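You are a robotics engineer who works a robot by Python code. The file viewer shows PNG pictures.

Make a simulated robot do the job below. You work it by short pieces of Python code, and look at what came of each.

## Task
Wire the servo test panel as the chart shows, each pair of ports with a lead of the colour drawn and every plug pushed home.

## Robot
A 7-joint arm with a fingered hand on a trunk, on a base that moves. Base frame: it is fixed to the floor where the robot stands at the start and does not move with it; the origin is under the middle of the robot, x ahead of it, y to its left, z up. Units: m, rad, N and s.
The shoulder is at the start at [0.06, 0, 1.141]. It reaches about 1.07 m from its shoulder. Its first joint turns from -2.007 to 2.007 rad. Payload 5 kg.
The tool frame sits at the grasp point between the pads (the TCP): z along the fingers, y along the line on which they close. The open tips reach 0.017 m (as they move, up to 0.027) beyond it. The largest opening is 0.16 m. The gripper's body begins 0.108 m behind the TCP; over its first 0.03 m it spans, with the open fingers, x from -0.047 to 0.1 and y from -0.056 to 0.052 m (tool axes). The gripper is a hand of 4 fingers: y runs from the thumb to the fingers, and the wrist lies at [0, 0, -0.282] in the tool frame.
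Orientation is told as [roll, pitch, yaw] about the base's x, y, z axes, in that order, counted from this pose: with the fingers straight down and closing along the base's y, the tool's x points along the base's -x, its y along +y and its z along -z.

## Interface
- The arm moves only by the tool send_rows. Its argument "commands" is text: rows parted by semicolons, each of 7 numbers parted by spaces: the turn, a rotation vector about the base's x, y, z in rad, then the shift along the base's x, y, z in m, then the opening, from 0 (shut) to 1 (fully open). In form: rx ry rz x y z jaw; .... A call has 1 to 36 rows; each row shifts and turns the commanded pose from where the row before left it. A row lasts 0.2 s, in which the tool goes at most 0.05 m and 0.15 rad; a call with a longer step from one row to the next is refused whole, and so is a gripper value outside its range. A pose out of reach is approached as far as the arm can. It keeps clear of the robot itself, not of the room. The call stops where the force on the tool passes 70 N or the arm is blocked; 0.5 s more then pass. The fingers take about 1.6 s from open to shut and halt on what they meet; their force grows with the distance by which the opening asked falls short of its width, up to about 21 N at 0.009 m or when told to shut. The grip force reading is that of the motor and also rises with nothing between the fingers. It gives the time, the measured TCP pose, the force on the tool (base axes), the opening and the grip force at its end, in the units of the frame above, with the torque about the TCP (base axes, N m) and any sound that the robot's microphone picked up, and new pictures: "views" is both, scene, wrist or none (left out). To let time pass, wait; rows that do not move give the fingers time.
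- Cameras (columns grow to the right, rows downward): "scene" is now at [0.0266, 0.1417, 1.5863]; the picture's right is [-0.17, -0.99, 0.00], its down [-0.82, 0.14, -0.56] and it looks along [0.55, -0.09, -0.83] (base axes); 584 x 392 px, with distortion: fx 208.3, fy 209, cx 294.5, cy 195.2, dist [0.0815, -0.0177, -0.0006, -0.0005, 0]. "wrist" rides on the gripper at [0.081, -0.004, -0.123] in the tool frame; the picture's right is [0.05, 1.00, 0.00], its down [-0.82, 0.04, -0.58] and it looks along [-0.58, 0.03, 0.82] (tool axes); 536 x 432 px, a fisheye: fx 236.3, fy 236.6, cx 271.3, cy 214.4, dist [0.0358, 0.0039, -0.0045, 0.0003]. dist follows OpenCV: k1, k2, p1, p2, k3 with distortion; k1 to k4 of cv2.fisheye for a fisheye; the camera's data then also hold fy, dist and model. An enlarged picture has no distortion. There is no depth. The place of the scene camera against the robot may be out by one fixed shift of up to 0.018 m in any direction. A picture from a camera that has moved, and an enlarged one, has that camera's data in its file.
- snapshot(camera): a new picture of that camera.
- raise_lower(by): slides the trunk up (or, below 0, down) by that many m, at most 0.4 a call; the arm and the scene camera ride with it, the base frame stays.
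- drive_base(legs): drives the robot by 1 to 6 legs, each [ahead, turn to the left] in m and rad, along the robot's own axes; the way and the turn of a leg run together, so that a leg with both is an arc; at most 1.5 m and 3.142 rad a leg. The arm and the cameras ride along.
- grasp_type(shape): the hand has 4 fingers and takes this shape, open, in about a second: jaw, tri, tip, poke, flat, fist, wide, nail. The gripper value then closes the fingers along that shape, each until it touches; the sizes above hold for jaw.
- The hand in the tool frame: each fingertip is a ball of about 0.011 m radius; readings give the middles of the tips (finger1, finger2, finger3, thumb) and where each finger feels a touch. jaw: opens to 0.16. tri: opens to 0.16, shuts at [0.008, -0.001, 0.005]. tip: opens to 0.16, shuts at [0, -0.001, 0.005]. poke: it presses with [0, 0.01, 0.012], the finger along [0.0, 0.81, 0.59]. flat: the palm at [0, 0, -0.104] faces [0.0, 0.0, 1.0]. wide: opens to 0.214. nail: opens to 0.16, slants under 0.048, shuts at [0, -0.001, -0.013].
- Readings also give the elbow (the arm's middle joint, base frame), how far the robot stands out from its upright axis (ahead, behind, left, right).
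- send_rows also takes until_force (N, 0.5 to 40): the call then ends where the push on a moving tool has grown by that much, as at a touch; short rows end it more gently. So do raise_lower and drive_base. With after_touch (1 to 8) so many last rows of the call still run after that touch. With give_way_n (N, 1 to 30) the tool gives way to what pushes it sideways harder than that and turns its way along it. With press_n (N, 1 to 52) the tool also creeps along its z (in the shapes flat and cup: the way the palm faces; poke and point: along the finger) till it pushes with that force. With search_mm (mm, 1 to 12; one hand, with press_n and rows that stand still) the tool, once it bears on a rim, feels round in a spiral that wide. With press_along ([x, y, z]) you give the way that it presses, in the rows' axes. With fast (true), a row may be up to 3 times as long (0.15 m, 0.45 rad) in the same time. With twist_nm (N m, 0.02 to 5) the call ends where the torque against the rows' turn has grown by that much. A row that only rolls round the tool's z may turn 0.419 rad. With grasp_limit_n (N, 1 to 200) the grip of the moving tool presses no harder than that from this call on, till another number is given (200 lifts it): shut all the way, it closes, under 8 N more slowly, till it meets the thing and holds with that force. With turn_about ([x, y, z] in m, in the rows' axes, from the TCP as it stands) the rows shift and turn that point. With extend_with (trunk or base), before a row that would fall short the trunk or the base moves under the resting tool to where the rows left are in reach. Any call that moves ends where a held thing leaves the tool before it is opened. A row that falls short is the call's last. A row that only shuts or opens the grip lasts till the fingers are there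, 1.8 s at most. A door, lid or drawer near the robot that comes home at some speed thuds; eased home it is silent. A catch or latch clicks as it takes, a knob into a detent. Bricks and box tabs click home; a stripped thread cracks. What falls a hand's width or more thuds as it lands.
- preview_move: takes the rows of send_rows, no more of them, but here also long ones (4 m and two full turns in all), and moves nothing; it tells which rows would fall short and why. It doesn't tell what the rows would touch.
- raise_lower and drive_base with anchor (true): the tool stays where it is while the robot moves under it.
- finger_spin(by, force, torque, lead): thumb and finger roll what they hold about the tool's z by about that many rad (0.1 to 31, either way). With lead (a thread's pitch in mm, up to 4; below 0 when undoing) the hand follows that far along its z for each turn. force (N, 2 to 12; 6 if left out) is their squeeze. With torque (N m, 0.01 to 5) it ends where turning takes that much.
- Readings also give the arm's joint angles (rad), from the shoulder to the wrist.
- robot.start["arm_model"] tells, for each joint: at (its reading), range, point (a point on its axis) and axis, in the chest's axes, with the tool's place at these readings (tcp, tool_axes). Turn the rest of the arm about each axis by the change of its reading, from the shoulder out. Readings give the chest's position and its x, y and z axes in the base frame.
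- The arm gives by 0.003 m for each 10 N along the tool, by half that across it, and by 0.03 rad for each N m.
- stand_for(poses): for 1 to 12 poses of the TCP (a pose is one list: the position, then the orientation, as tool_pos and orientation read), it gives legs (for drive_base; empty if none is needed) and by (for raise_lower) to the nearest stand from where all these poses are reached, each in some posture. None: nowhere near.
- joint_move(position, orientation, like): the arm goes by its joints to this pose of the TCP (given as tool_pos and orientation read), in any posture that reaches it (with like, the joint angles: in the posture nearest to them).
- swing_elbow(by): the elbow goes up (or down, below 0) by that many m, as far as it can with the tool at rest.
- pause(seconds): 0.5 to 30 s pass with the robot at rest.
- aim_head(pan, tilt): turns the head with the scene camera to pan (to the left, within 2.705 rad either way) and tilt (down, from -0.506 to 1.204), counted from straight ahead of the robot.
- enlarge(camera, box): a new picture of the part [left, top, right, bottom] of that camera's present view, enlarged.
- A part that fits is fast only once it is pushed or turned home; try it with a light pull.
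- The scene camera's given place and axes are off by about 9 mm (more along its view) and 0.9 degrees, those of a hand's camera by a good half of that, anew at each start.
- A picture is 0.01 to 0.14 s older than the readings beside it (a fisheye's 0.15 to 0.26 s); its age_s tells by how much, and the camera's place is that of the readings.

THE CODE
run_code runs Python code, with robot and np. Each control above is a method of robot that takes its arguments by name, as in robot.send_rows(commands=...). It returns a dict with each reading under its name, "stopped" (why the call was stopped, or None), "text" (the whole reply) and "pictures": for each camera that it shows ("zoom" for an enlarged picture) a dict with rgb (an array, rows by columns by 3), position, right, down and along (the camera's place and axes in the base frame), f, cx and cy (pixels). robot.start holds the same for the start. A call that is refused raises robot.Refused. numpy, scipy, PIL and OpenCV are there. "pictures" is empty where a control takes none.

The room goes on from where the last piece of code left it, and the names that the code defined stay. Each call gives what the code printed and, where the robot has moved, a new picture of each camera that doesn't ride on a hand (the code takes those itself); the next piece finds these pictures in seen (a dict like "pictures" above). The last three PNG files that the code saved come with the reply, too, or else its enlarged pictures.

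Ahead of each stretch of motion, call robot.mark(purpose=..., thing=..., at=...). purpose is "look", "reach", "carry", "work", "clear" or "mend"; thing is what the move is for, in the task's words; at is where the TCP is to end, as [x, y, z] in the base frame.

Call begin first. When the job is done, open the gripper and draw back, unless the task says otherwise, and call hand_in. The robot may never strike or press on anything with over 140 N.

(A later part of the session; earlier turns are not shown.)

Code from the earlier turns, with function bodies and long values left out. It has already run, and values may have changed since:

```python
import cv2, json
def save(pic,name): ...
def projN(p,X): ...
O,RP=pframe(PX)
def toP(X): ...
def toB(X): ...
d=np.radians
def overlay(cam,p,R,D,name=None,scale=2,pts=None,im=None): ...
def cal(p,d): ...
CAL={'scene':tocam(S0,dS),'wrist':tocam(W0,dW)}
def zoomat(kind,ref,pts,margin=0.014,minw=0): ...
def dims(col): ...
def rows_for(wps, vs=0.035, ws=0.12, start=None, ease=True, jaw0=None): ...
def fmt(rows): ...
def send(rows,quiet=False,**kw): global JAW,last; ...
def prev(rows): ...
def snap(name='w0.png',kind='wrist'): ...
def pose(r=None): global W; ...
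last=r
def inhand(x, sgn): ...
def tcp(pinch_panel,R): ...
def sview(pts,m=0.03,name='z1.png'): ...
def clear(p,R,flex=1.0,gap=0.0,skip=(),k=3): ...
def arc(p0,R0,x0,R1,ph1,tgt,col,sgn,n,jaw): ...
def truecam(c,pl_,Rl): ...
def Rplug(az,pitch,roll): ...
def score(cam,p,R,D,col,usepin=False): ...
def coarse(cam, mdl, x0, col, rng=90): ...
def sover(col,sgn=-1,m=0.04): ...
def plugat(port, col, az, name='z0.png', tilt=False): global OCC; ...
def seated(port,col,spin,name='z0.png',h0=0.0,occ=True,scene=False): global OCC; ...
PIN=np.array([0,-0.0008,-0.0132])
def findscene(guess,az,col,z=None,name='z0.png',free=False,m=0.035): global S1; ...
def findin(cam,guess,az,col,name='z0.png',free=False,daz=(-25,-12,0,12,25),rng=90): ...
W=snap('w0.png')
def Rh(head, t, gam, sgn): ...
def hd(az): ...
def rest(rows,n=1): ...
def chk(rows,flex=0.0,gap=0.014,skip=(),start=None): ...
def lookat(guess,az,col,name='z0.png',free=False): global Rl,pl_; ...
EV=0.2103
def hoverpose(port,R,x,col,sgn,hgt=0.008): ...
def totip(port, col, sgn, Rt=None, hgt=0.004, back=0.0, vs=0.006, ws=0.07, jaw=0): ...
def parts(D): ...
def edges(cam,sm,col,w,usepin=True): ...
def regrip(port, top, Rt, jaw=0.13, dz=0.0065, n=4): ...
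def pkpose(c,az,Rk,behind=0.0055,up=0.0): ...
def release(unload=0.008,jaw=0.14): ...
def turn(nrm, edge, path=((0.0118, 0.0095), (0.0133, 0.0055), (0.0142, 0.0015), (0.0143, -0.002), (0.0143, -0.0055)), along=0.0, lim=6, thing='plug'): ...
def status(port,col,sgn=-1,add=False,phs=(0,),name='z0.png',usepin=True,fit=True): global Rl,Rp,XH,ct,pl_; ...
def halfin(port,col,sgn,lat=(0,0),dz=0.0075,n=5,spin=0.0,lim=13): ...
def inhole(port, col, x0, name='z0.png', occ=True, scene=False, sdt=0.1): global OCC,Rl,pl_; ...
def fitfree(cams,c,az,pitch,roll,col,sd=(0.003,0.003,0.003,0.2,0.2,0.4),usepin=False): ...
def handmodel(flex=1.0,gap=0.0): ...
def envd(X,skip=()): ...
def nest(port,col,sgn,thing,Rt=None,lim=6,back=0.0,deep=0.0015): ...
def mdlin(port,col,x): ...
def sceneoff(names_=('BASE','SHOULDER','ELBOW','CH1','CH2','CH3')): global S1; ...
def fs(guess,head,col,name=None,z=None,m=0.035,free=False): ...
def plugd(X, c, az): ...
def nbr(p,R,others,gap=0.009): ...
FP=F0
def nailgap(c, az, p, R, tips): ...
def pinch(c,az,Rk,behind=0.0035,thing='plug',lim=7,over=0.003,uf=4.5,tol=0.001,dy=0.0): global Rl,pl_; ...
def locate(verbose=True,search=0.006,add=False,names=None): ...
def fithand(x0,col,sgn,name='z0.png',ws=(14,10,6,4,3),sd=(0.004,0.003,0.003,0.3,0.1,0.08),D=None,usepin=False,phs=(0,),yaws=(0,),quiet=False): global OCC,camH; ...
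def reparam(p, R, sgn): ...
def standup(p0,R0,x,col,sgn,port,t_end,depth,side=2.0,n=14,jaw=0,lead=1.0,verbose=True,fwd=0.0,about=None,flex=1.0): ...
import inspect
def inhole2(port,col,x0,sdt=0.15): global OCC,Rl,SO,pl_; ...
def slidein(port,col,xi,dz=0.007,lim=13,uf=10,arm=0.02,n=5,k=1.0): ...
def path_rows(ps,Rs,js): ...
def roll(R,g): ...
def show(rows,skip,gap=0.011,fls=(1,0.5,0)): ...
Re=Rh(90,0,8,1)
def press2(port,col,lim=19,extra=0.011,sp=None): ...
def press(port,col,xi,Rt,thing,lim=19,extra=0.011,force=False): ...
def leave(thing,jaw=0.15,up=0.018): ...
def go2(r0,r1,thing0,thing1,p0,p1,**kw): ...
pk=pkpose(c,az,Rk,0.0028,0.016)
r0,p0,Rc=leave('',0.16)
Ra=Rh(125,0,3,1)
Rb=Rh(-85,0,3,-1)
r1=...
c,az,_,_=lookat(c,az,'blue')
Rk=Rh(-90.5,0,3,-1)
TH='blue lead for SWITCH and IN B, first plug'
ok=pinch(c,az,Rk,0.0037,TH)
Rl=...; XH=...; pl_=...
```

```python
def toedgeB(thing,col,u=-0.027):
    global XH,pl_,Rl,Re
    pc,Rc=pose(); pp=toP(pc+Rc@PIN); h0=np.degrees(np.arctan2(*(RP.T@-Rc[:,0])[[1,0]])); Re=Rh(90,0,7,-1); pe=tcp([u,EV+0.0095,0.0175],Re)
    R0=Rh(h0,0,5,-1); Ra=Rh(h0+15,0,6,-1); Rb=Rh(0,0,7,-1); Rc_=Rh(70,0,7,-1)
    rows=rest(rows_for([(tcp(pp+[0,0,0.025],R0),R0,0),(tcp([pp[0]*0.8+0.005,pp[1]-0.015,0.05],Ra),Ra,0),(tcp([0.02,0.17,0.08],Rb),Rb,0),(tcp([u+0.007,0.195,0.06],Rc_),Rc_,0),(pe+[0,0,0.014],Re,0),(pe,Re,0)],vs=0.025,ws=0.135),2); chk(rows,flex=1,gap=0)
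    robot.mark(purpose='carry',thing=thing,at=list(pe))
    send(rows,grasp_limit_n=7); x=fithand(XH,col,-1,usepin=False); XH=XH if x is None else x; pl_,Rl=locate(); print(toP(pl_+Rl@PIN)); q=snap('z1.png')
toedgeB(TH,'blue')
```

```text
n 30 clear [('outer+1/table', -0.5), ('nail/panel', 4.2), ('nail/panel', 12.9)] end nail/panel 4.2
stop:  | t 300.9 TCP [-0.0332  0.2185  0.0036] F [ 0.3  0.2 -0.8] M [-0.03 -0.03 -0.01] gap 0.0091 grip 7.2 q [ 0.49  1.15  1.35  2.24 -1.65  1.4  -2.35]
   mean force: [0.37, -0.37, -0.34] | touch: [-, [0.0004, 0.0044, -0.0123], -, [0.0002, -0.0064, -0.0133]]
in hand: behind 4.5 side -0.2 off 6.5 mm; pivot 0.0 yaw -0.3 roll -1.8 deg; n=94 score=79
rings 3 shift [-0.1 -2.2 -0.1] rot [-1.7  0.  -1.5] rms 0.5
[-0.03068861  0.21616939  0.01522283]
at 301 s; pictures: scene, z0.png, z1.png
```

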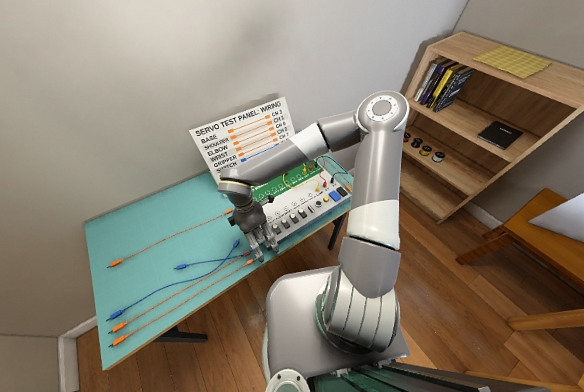

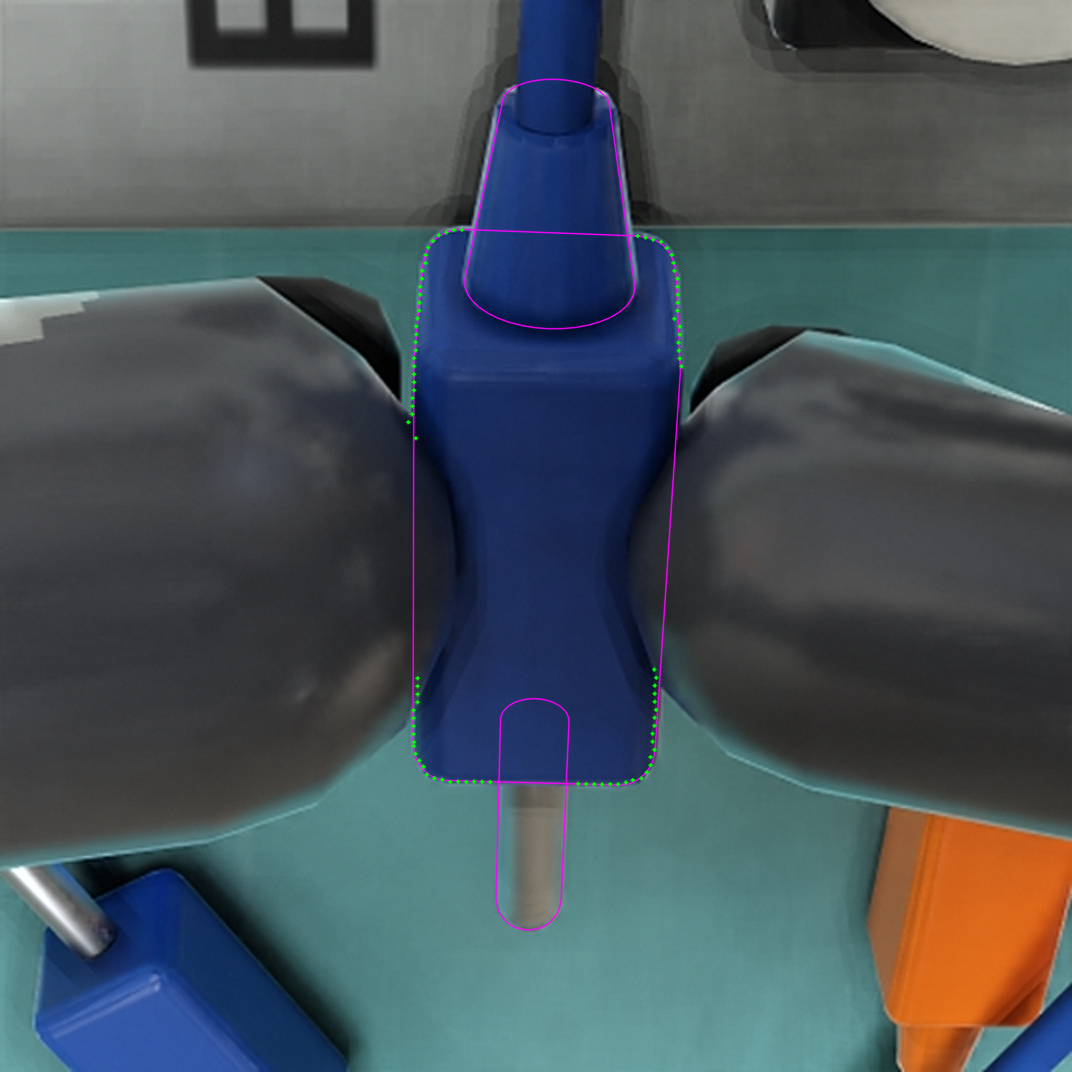

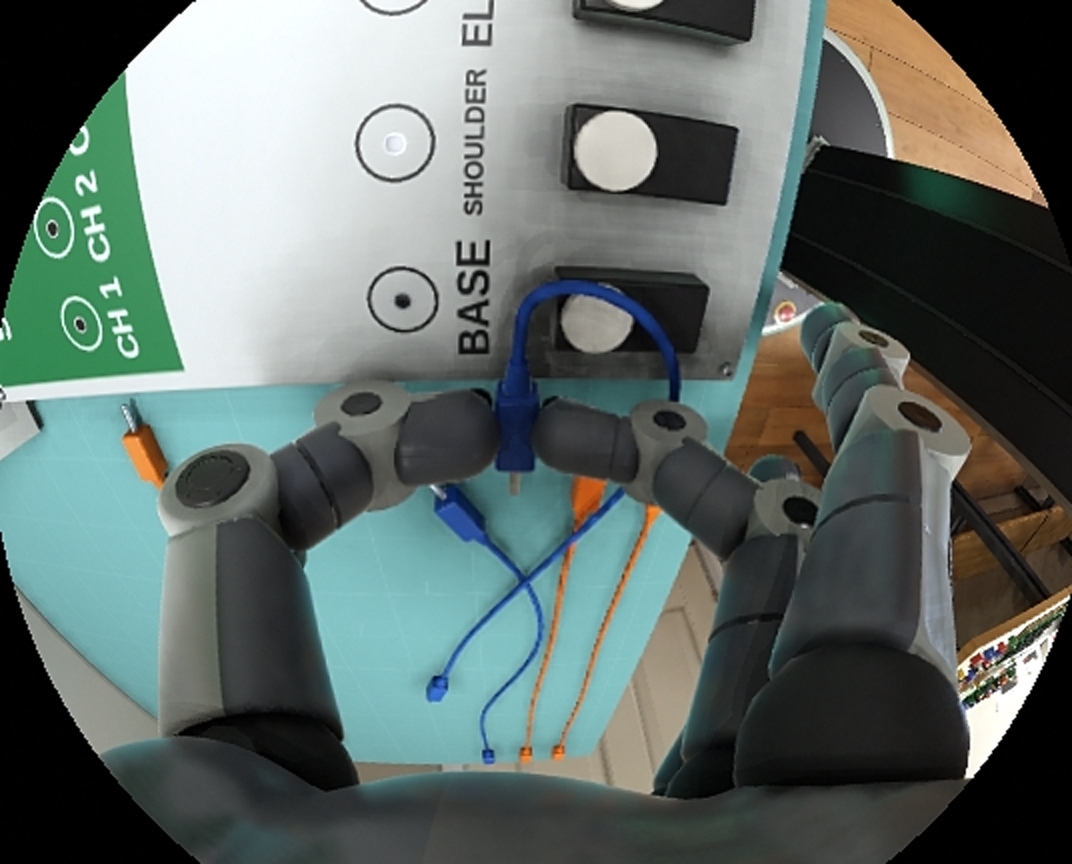

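```python
turn(90,EV-0.0008,path=((0.0105,0.0125),(0.012,0.009),(0.0133,0.0055),(0.0142,0.0015),(0.0145,-0.0015),(0.0147,-0.003)),along=-0.002,thing=TH)
x=fithand([0.004,0,0.0055,d(38),0,0],'blue',-1,phs=(0,-12,12),usepin=False); pl_,Rl=locate(); print(toP(pl_+Rl@PIN)); XH=x; sover('blue',-1)
```

```text
n 8 clear [('thumb/panel', -0.7), ('thumb/panel', -0.2), ('thumb/panel', 0.1)] end thumb/panel 0.3
stop:  | t 302.7 TCP [-0.0291  0.2276 -0.0154] F [-0.4  1.8  1. ] M [-0.02 -0.01  0.02] gap 0.0079 grip 6.2 q [ 0.45  1.18  1.31  2.23 -1.68  1.38 -2.31]
   mean force: [0.07, 0.3, 0.46] | touch: [-, [0.0013, 0.0049, -0.0108], -, [0.0005, -0.0068, -0.0135]]
in hand: behind 5.1 side 0.9 off 4.0 mm; pivot 42.5 yaw 3.1 roll -2.6 deg; n=116 score=104
rings 2 shift [ 0.4 -1.8 -1.3] rot [-1.2 -0.4 -0.6] rms 0.52
[-0.0276173   0.22488571 -0.0029962 ]
at 303 s; pictures: scene, z0.png, z1.png
```

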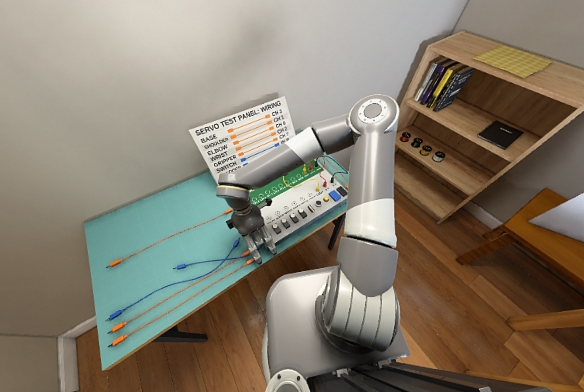

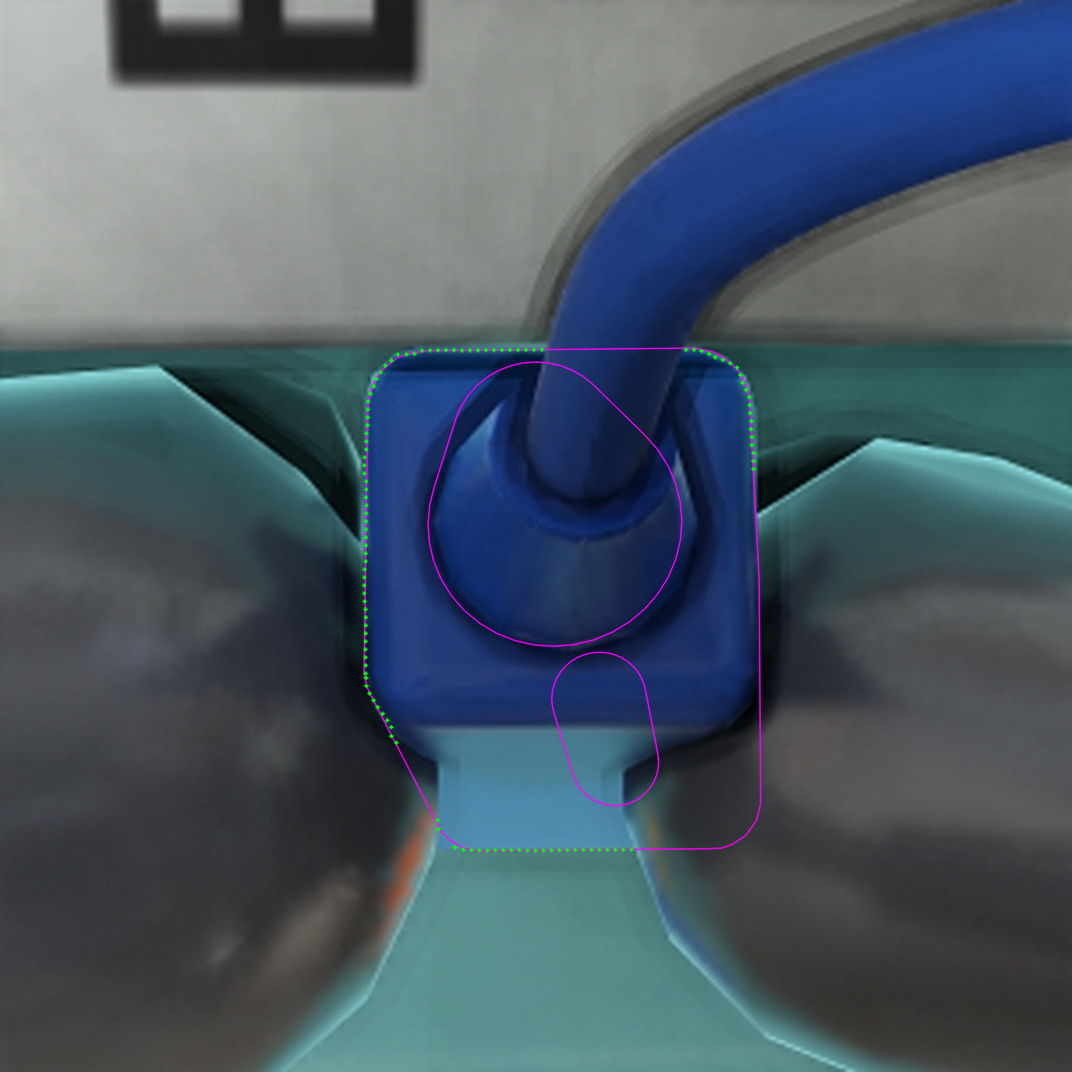

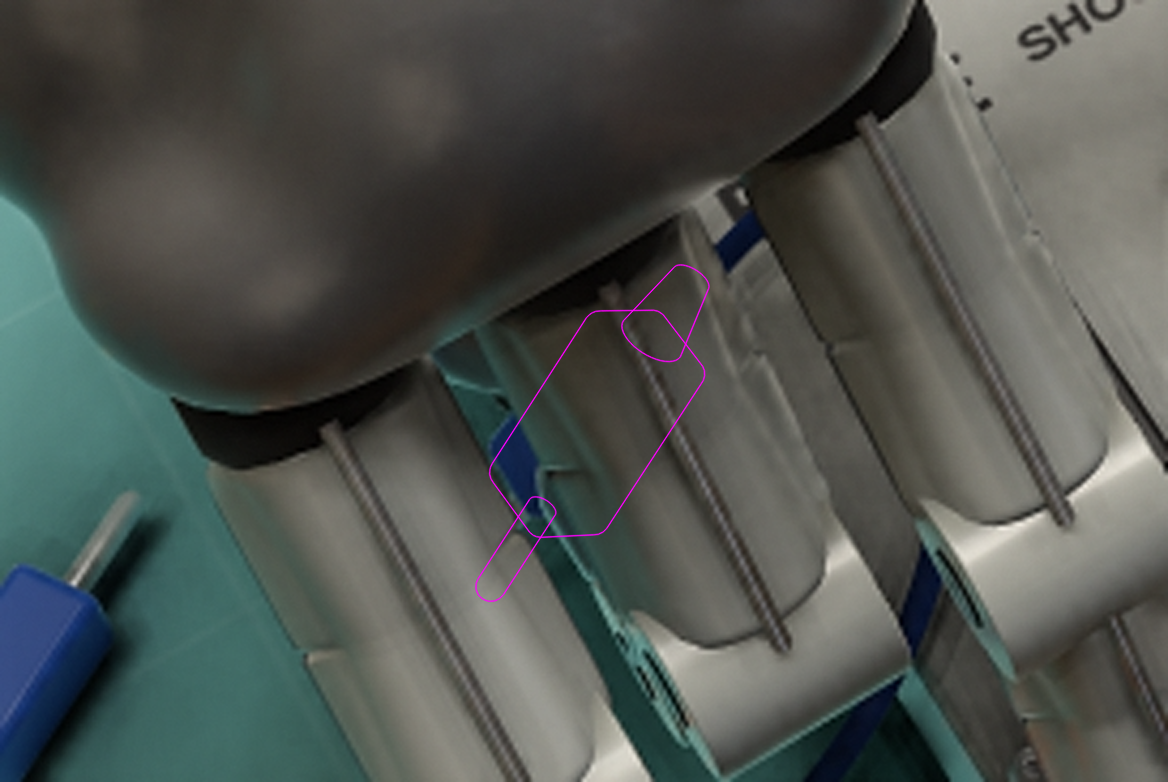

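```python
SDB=(0.004,0.003,0.003,0.3,0.01,0.04)
x=fithand([0.0045,0,0.005,d(42),d(-1.8),d(-1.5)],'blue',-1,sd=SDB); XH=x
for h_,g in ((50,7),(60,7),(70,7),(40,7)):
    R1_=Rh(h_,20,g,-1); pe=hoverpose('INB',R1_,XH,'blue',-1,0.0); print(h_,end=' '); r_,x1=standup(pe,R1_,XH,'blue',-1,'INB',4,0.0005,side=2.5,n=6)
```

```text
in hand: behind 4.6 side 0.4 off 3.8 mm; pivot 42.6 yaw -1.6 roll -3.2 deg; n=112 score=102
50 pivot by 43 [('nail/OUT', -3.4), ('thumb/OUT', 1.7), ('thumb/OUT', 6.4), ('outer-1/panel', 9.1)] then [4.6 0.4 3.8] roll 5.9 7 mm lower: [('outer-1/panel', 2.1), ('outer+1/panel', 6.2), ('nail/panel', 8.2)]
60 pivot by 43 [('thumb/OUT', 0.3), ('thumb/OUT', 5.1), ('outer-1/panel', 7.7), ('outer-1/panel', 9.1)] then [4.6 0.4 3.8] roll 5.9 7 mm lower: [('outer-1/panel', 2.1), ('outer+1/panel', 6.2), ('nail/panel', 8.2)]
70 pivot by 43 [('outer+1/LAMP', 0.4), ('outer+1/LAMP', 3.1), ('outer+1/LAMP', 7.2), ('outer-1/panel', 9.1)] then [4.6 0.4 3.8] roll 5.9 7 mm lower: [('outer-1/panel', 2.1), ('outer+1/panel', 6.2), ('nail/panel', 8.2)]
40 pivot by 43 [('thumb/OUT', -6.3), ('thumb/OUT', -1.5), ('thumb/OUT', 2.9), ('thumb/OUT', 7.1)] then [4.6 0.4 3.8] roll 5.9 7 mm lower: [('outer-1/panel', 2.1), ('outer+1/panel', 6.2), ('thumb/OUT', 6.7)]
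at 303 s; pictures: z0.png
```

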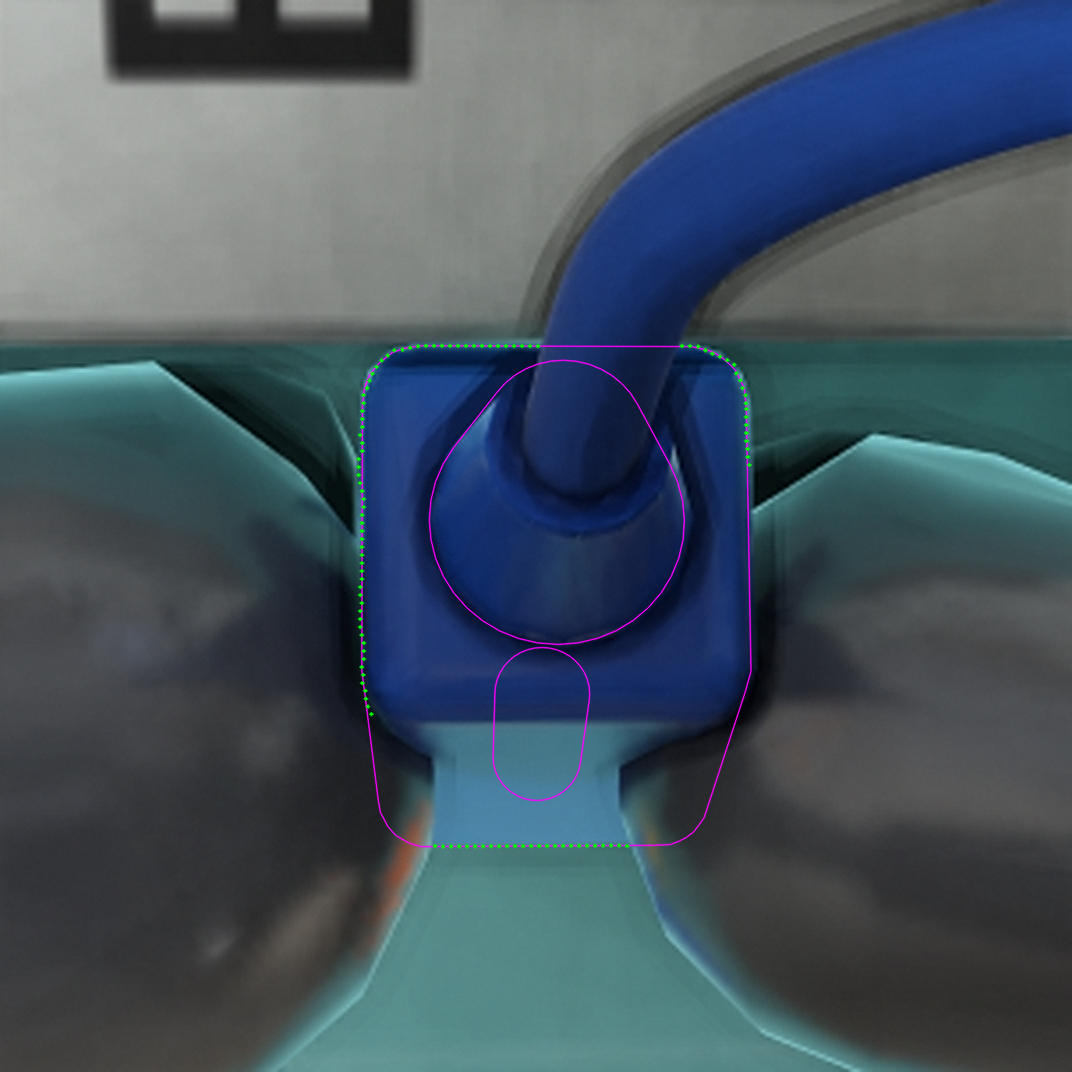

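```python
def scan(port,col,sgn,hs,ts=(18,22,26),gs=(5,7,9),t_end=3,top=6):
    out=[]
    for h_ in hs:
        for t_ in ts:
            for g in gs:
                R=Rh(h_,t_,g,sgn); pe=hoverpose(port,R,XH,col,sgn,0.0); a=clear(pe,R,skip=(port,),k=2); out.append((float(a[0][1]),h_,t_,g,[(n,float(v)) for n,v in a]))
    for o in sorted(out,reverse=True)[:top]: print(o[1:])
scan('INB','blue',-1,(54,58,62,66),ts=(20,24,28),gs=(6,8,10),top=10)
```

```text
(66, 28, 10, [('outer-1/panel', 6.0), ('nail/OUT', 6.6)])
(66, 24, 10, [('thumb/OUT', 4.9), ('nail/OUT', 5.2)])
(62, 28, 10, [('nail/OUT', 4.7), ('thumb/OUT', 5.4)])
(66, 24, 8, [('outer-1/panel', 3.5), ('thumb/OUT', 4.7)])
(62, 24, 10, [('nail/OUT', 3.2), ('thumb/OUT', 3.3)])
(66, 20, 10, [('thumb/OUT', 3.0), ('nail/OUT', 3.9)])
(62, 24, 8, [('nail/OUT', 2.9), ('thumb/OUT', 3.1)])
(58, 28, 10, [('nail/OUT', 2.8), ('thumb/OUT', 3.8)])
(66, 28, 8, [('outer-1/panel', 2.7), ('nail/OUT', 6.2)])
(66, 20, 8, [('thumb/OUT', 2.7), ('nail/OUT', 3.5)])
at 303 s; pictures: none, as the robot has not moved
```

```python
R1_=Rh(65,24,8,-1); pe=hoverpose('INB',R1_,XH,'blue',-1,0.014); ppe=toP(pe+R1_@PIN); pc,Rc=pose(); pp=toP(pc+Rc@PIN)
Ra=Rh(85,4,7,-1); Rb=Rh(72,14,8,-1); Rc_=Rh(65,20,8,-1)
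rows=rest(rows_for([(tcp(pp+[0,0.0025,0.008],Re),Re,0),(tcp(pp+[0.003,0.001,0.05],Re),Re,0),(tcp([0.015,0.15,0.15],Ra),Ra,0),(tcp([0.05,-0.02,0.19],Rb),Rb,0),(tcp([0.07,-0.18,0.17],Rc_),Rc_,0),(tcp(ppe+[-0.005,-0.005,0.075],R1_),R1_,0),(pe+[0,0,0.02],R1_,0),(pe,R1_,0)],vs=0.03),2); chk(rows,flex=1,gap=0,skip=('INB',))
robot.mark(purpose='carry',thing=TH+', to IN B',at=list(pe))
send(rows,grasp_limit_n=7); x=fithand(XH,'blue',-1,sd=SDB,phs=(0,-8,8)); XH=x; status('INB','blue',-1,fit=False); q=snap('z1.png'); sview([toB([0.05,0.02,0.0])],0.22,'z2.png')
```

```text
n 28 clear [('thumb/panel', 5.6), ('nail/OUT', 7.8), ('nail/OUT', 11.8)] end nail/OUT 7.8
stop:  | t 306.2 TCP [ 0.0503 -0.0447  0.1767] F [0.6 0.6 0. ] M [ 0.    0.   -0.01] gap 0.0057 grip 6.6 q [ 0.74  0.82  1.31  1.76 -1.52  1.83 -3.01]
   touch: [-, [0.0002, 0.0052, -0.0101], -, [-0.0008, -0.0074, -0.0112]] | out of reach, approached as far as the arm can: row 15 (row 15: joint 7 at its end (1 is at the shoulder); short by 0.037 m and 0.017 rad)
in hand: behind 4.4 side 0.7 off 4.5 mm; pivot 40.5 yaw -1.6 roll -3.8 deg; n=101 score=94
rings 17 shift [-1.  -1.8 -0.2] rot [ 0.1  1.3 -1.9] rms 0.34
tip centre - hole (mm) [-59.01  51.41 162.77] axis [ 0.11   0.571 -0.813] off vertical 35.6 [('outer-1/parts', 152.6), ('thumb/OUT', 157.3), ('nail/LAMP', 157.8)]
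at 306 s; pictures: scene, z0.png, z1.png, z2.png
```

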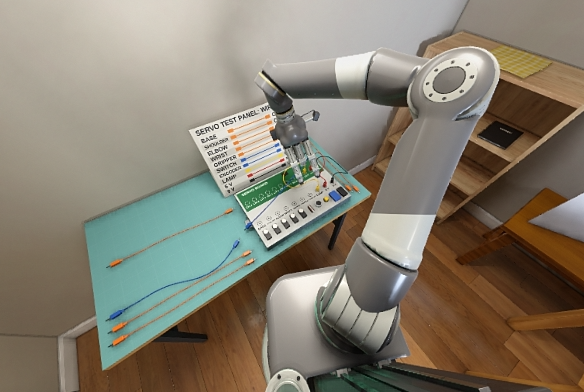

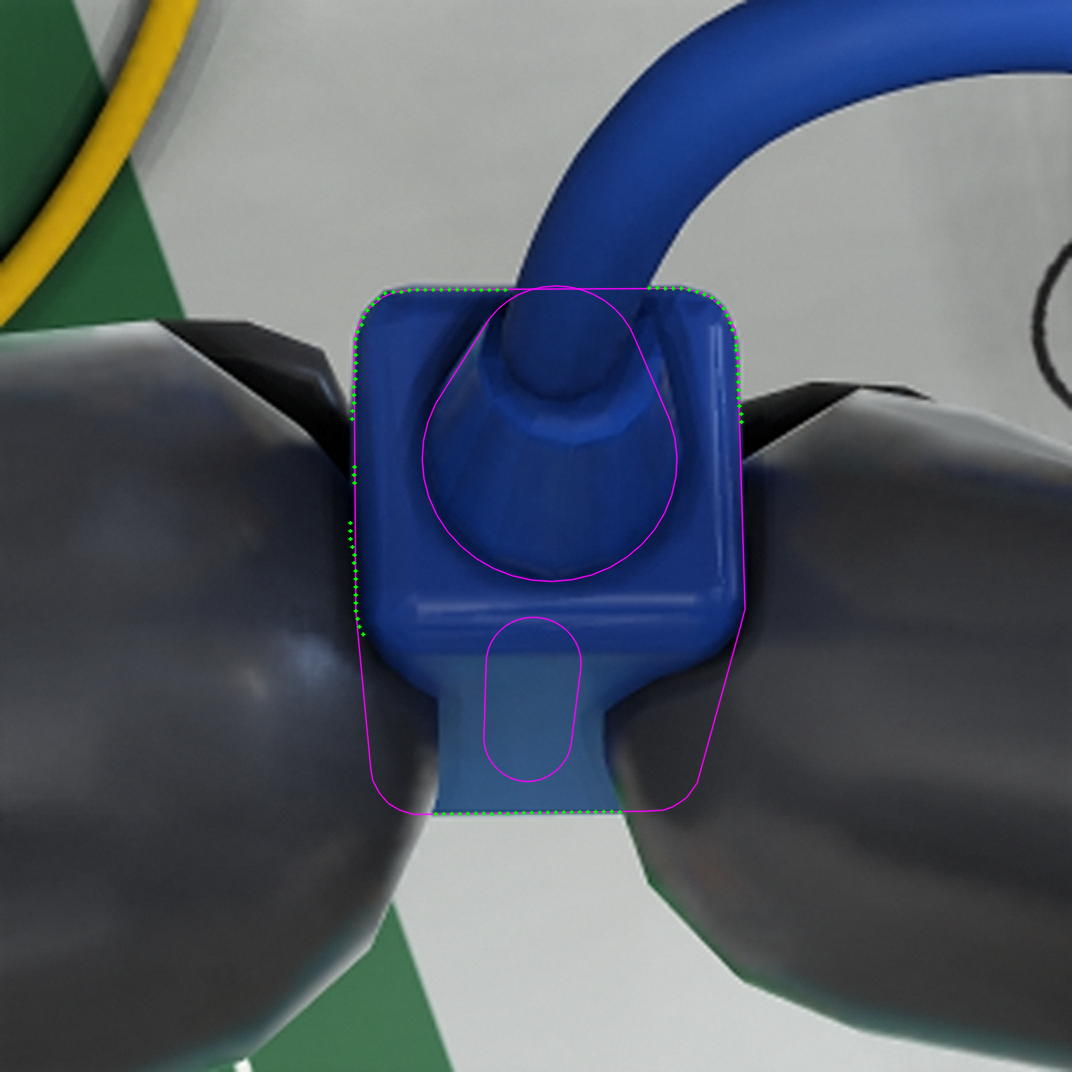

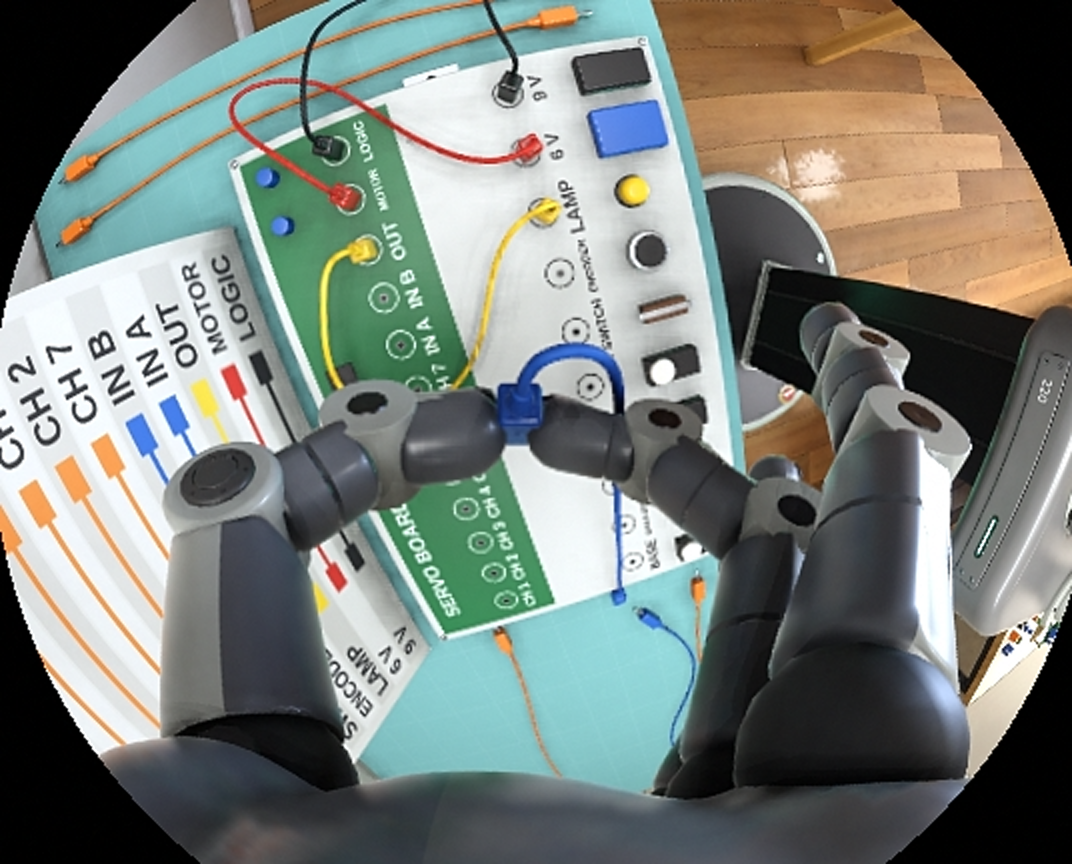

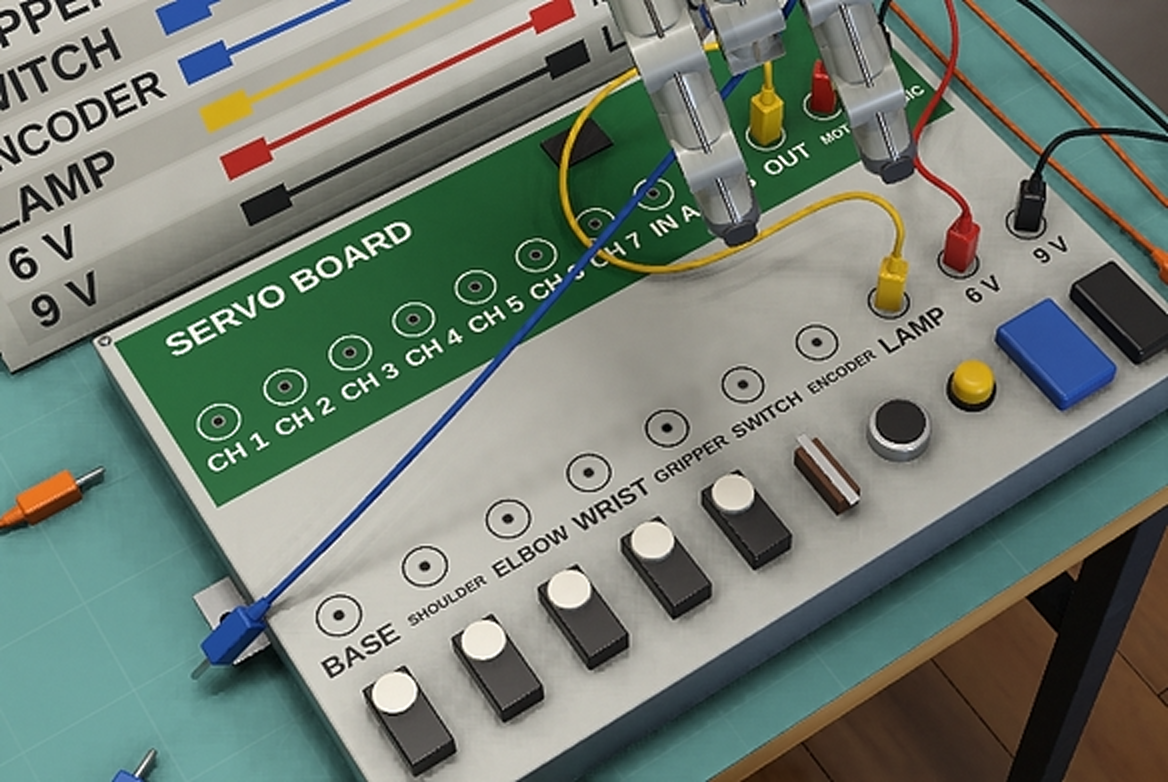

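```python
def tryp(wps,**kw):
    rows=rest(rows_for(wps,**kw),2); r=robot.preview_move(commands=fmt(rows[:36])); print(len(rows),r['text'].split('fingertips')[0][:330]); return rows
for h1,h2 in ((45,65),(45,60),(40,56)):
    R1_=Rh(h2,25,8,-1); pe=hoverpose('INB',R1_,XH,'blue',-1,0.014); ppe=toP(pe+R1_@PIN); Rb=Rh(h1+8,18,8,-1); Rc_=Rh(h1,20,8,-1); Rd=Rh(h2-6,24,8,-1)
    rows=tryp([(tcp([0.065,-0.11,0.185],Rb),Rb,0),(tcp([0.08,-0.17,0.165],Rc_),Rc_,0),(tcp(ppe+[-0.005,-0.005,0.075],Rd),Rd,0),(pe+[0,0,0.02],R1_,0),(pe,R1_,0),(pe-[0,0,0.014],R1_,0)],vs=0.03)
```

```text
15 every row is in reach

15 every row is in reach

16 every row is in reach
at 306 s; pictures: scene
```

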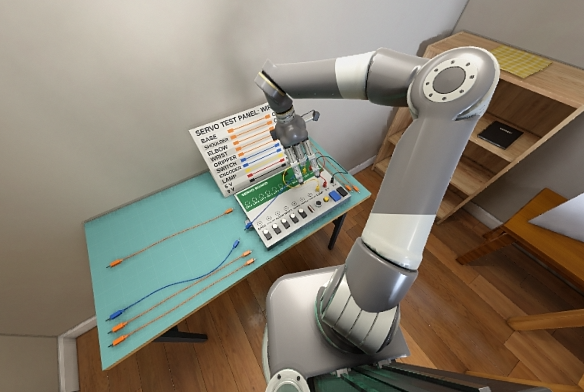

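```python
R1_=Rh(64,25,8,-1); pe=hoverpose('INB',R1_,XH,'blue',-1,0.014); ppe=toP(pe+R1_@PIN); Rb=Rh(56,18,8,-1); Rc_=Rh(46,20,8,-1); Rd=Rh(58,24,8,-1)
rows=tryp([(tcp([0.065,-0.075,0.215],Rb),Rb,0),(tcp([0.085,-0.15,0.175],Rc_),Rc_,0),(tcp(ppe+[-0.005,-0.005,0.075],Rd),Rd,0),(pe+[0,0,0.02],R1_,0),(pe,R1_,0)],vs=0.025); chk(rows,flex=1,gap=0,skip=('INB',))
r_,x1=standup(pe-[0,0,0.014],R1_,XH,'blue',-1,'INB',4,0.0005,side=2.5,n=6); prev(np.r_[rows,[[0,0,0,0,0,-0.014,0]],r_,[[0,0,0,0,0,-0.007,0]]])
robot.mark(purpose='carry',thing=TH+', to IN B',at=list(pe))
send(rows,grasp_limit_n=7); x=fithand(XH,'blue',-1,sd=SDB,phs=(0,-8,8)); XH=x; status('INB','blue',-1,fit=False); q=snap('z1.png'); sview([toB([0.05,0.02,0.0])],0.22,'z2.png')
```

```text
16 every row is in reach

n 16 clear [('nail/OUT', 7.6), ('nail/OUT', 10.5), ('nail/OUT', 25.7)] end nail/OUT 7.6
pivot by 46 [('outer-1/panel', 3.0), ('outer-1/panel', 5.6), ('outer-1/panel', 7.8), ('outer-1/panel', 9.5)] then [4.4 0.7 4.5] roll 6.3 7 mm lower: [('outer-1/panel', 2.5), ('outer+1/panel', 6.6), ('nail/panel', 7.8)]
every row is in reach
fingertips at the last pose, as now bent (base frame): [[0.653, -0.229, 0.873], [0.741, -0.213, 0.878], [0.663, -0.17, 0.869], [0.769, -0.218, 0.877]]
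stop:  | t 309.4 TCP [ 0.1073 -0.0933  0.0287] F [-1.1  0.3 -1. ] M [-0.01 -0.02  0.01] gap 0.0056 grip 6.9 q [ 0.44  1.09  0.98  1.53 -1.76  1.81 -2.86]
   mean force: [0.23, 0.26, 0.98] | touch: [-, [-0.0003, 0.0047, -0.0107], -, [0.0002, -0.007, -0.0112]]
in hand: behind 5.0 side 0.6 off 4.7 mm; pivot 39.7 yaw -1.5 roll -3.6 deg; n=111 score=98
rings 12 shift [-0.3 -3.5 -1.3] rot [-1.3 -0.2 -1.1] rms 0.49
tip centre - hole (mm) [-2.32 -0.55 11.94] axis [ 0.094  0.422 -0.902] off vertical 25.6 [('nail/OUT', 5.3), ('thumb/OUT', 7.0), ('outer-1/panel', 15.4)]
at 309 s; pictures: scene, z0.png, z1.png, z2.png
```

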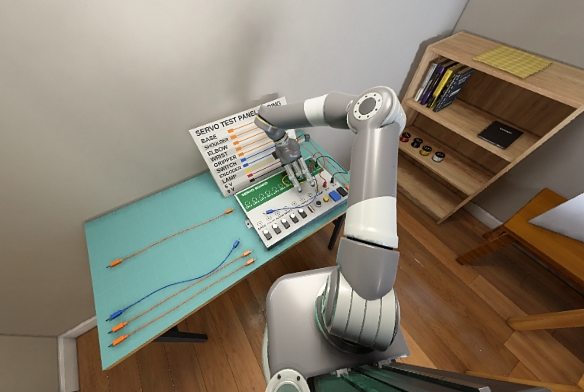

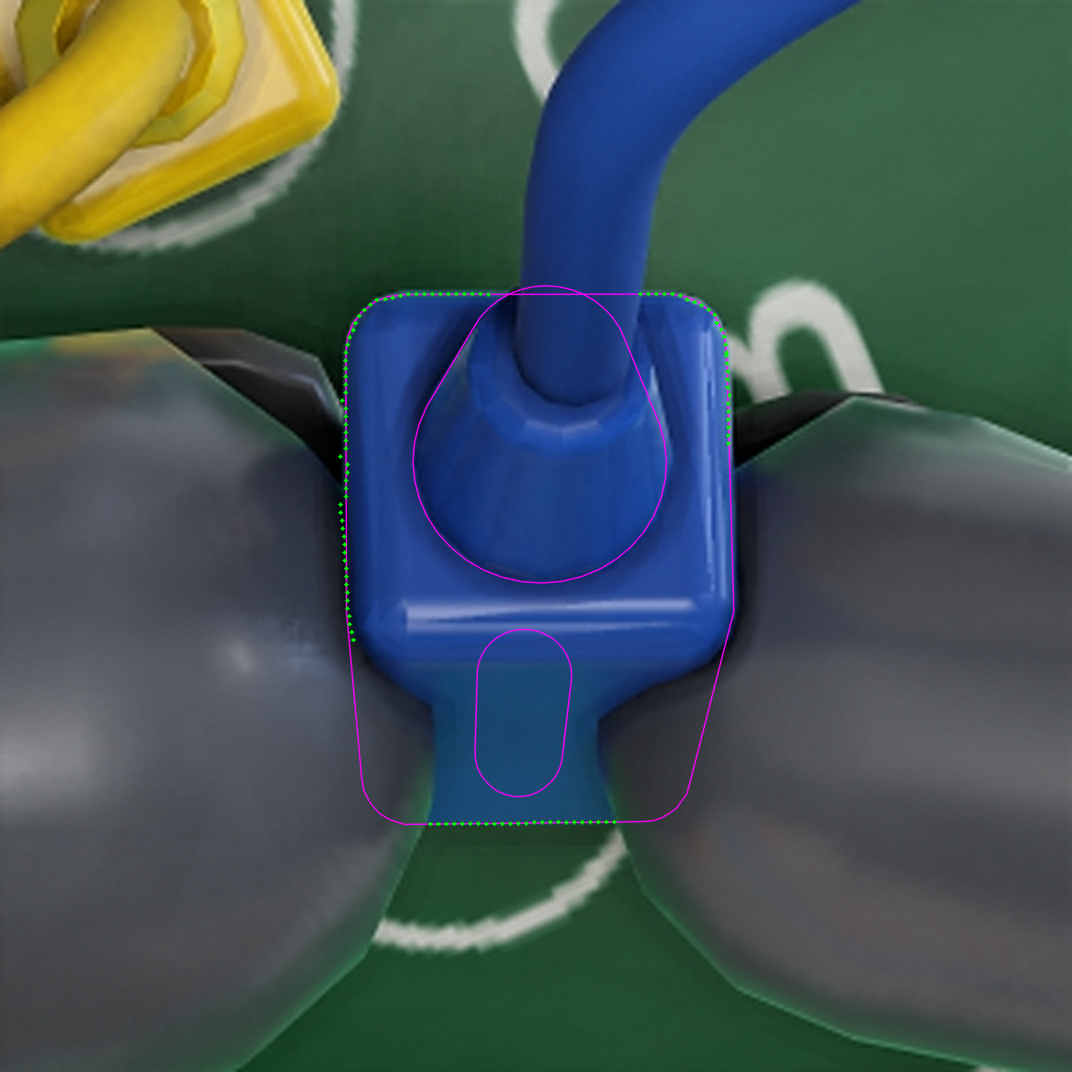

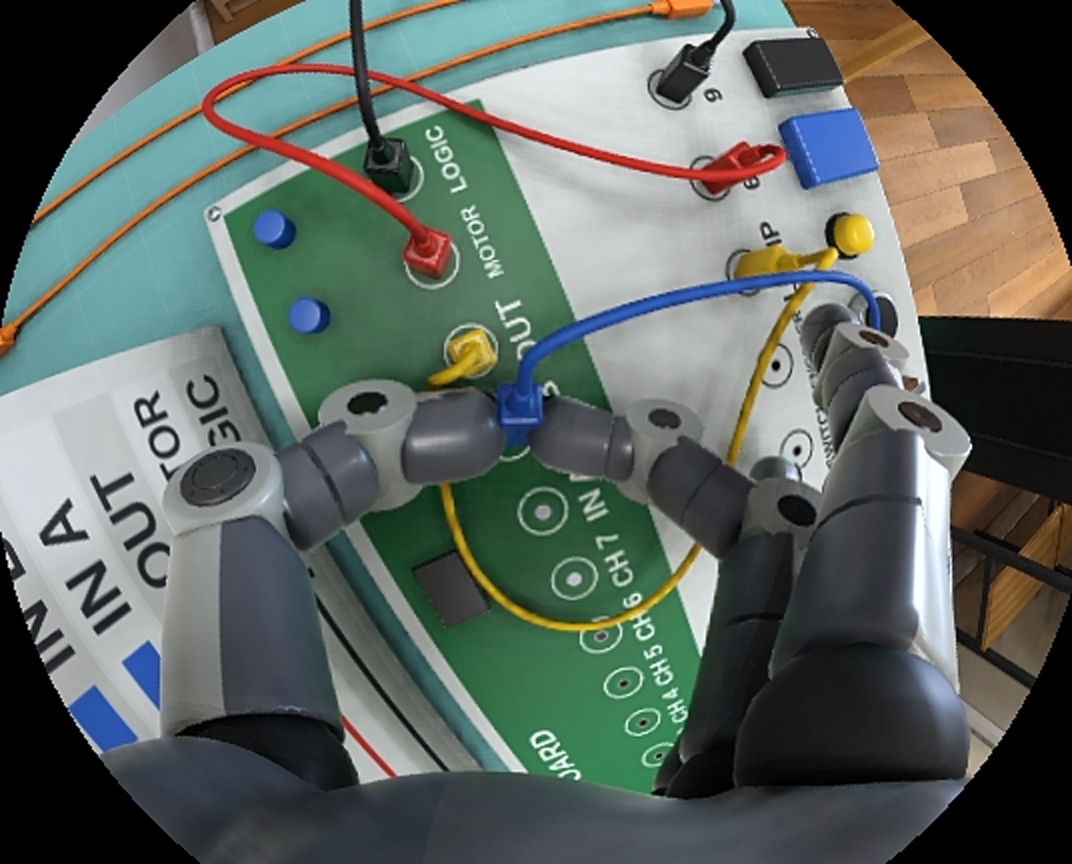

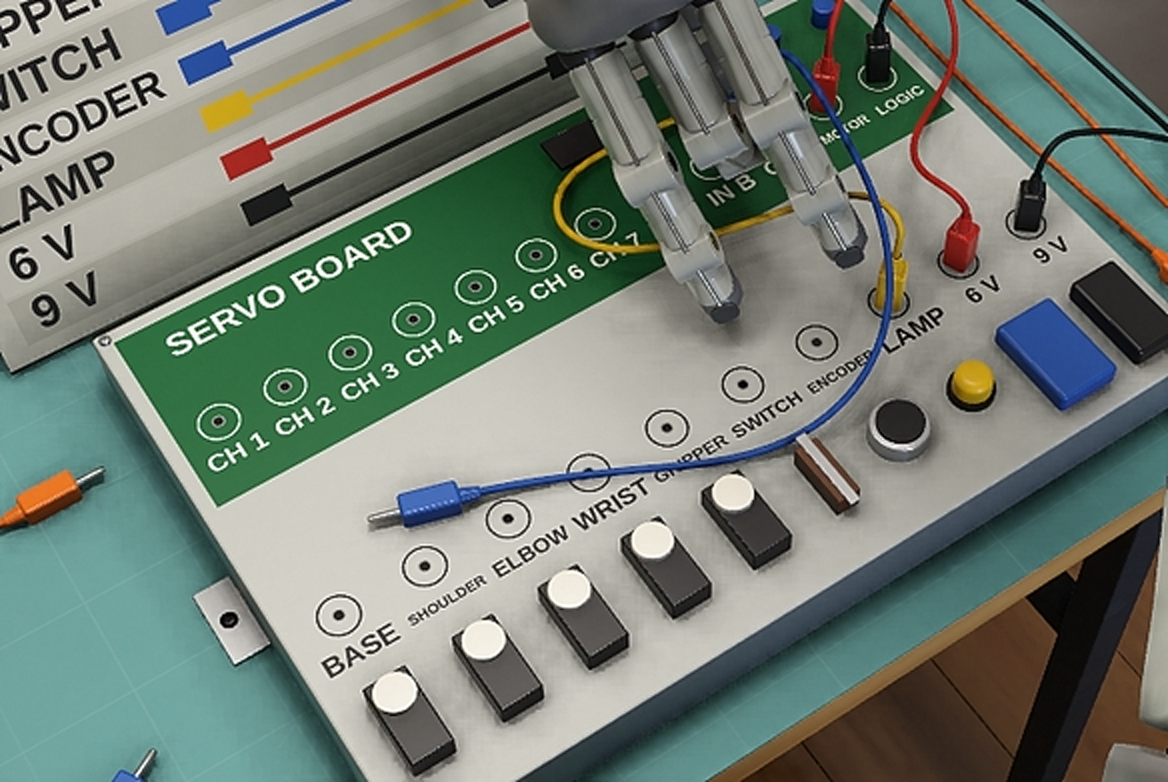

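```python
def ringview(x,col,sgn,name):
    pc,Rc=pose(); p,R=inhand(x,sgn); p=pc+Rc@p; R=Rc@R; D=dims(col)
    cam=cal(zoomat('wrist',W,[p-R[:,0]*0.016],0.008),CAL['wrist']); im=cv2.resize(cam['rgb'],None,fx=2,fy=2,interpolation=cv2.INTER_CUBIC); im=np.clip(255*(im/255.)**0.6,0,255).astype(np.uint8).copy()
    a=np.linspace(0,2*np.pi,40)
    for l,r in ((D[0],0.0041),(D[0]+CL,CR)):
        X=p-R[:,0]*l+np.outer(np.cos(a),R[:,1])*r+np.outer(np.sin(a),R[:,2])*r
        for q in projN(cam,X): cv2.circle(im,(int(q[0]*2+.5),int(q[1]*2+.5)),2,(255,0,255),-1)
    overlay(cam,p,R,D,im=im); save(im,name)
src=inspect.getsource(overlay); print(src); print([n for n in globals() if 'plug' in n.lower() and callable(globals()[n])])
```

```text
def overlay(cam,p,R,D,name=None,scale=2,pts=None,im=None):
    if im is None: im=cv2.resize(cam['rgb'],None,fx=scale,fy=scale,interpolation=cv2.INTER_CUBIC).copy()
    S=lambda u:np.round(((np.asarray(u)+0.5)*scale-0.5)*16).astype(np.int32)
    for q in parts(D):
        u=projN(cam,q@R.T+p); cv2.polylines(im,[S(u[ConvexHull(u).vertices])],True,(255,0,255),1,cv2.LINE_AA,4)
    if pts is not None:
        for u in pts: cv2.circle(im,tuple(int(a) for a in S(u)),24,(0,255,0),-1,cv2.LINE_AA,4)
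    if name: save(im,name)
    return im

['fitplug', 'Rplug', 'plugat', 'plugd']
at 309 s; pictures: none, as the robot has not moved
```

```python
CL=0.008; CR=0.0024
xa=fithand([0.005,0.0,0.0047,d(39.7),d(-4.5),d(-3.6)],'blue',-1,sd=(0.004,0.003,0.003,0.3,0.002,0.04),name=None); ringview(xa,'blue',-1,'z0.png'); ringview(XH,'blue',-1,'z1.png')
```

```text
in hand: behind 5.8 side 0.5 off 5.0 mm; pivot 39.3 yaw -4.5 roll -4.4 deg; n=98 score=88
at 309 s; pictures: z0.png, z1.png
```

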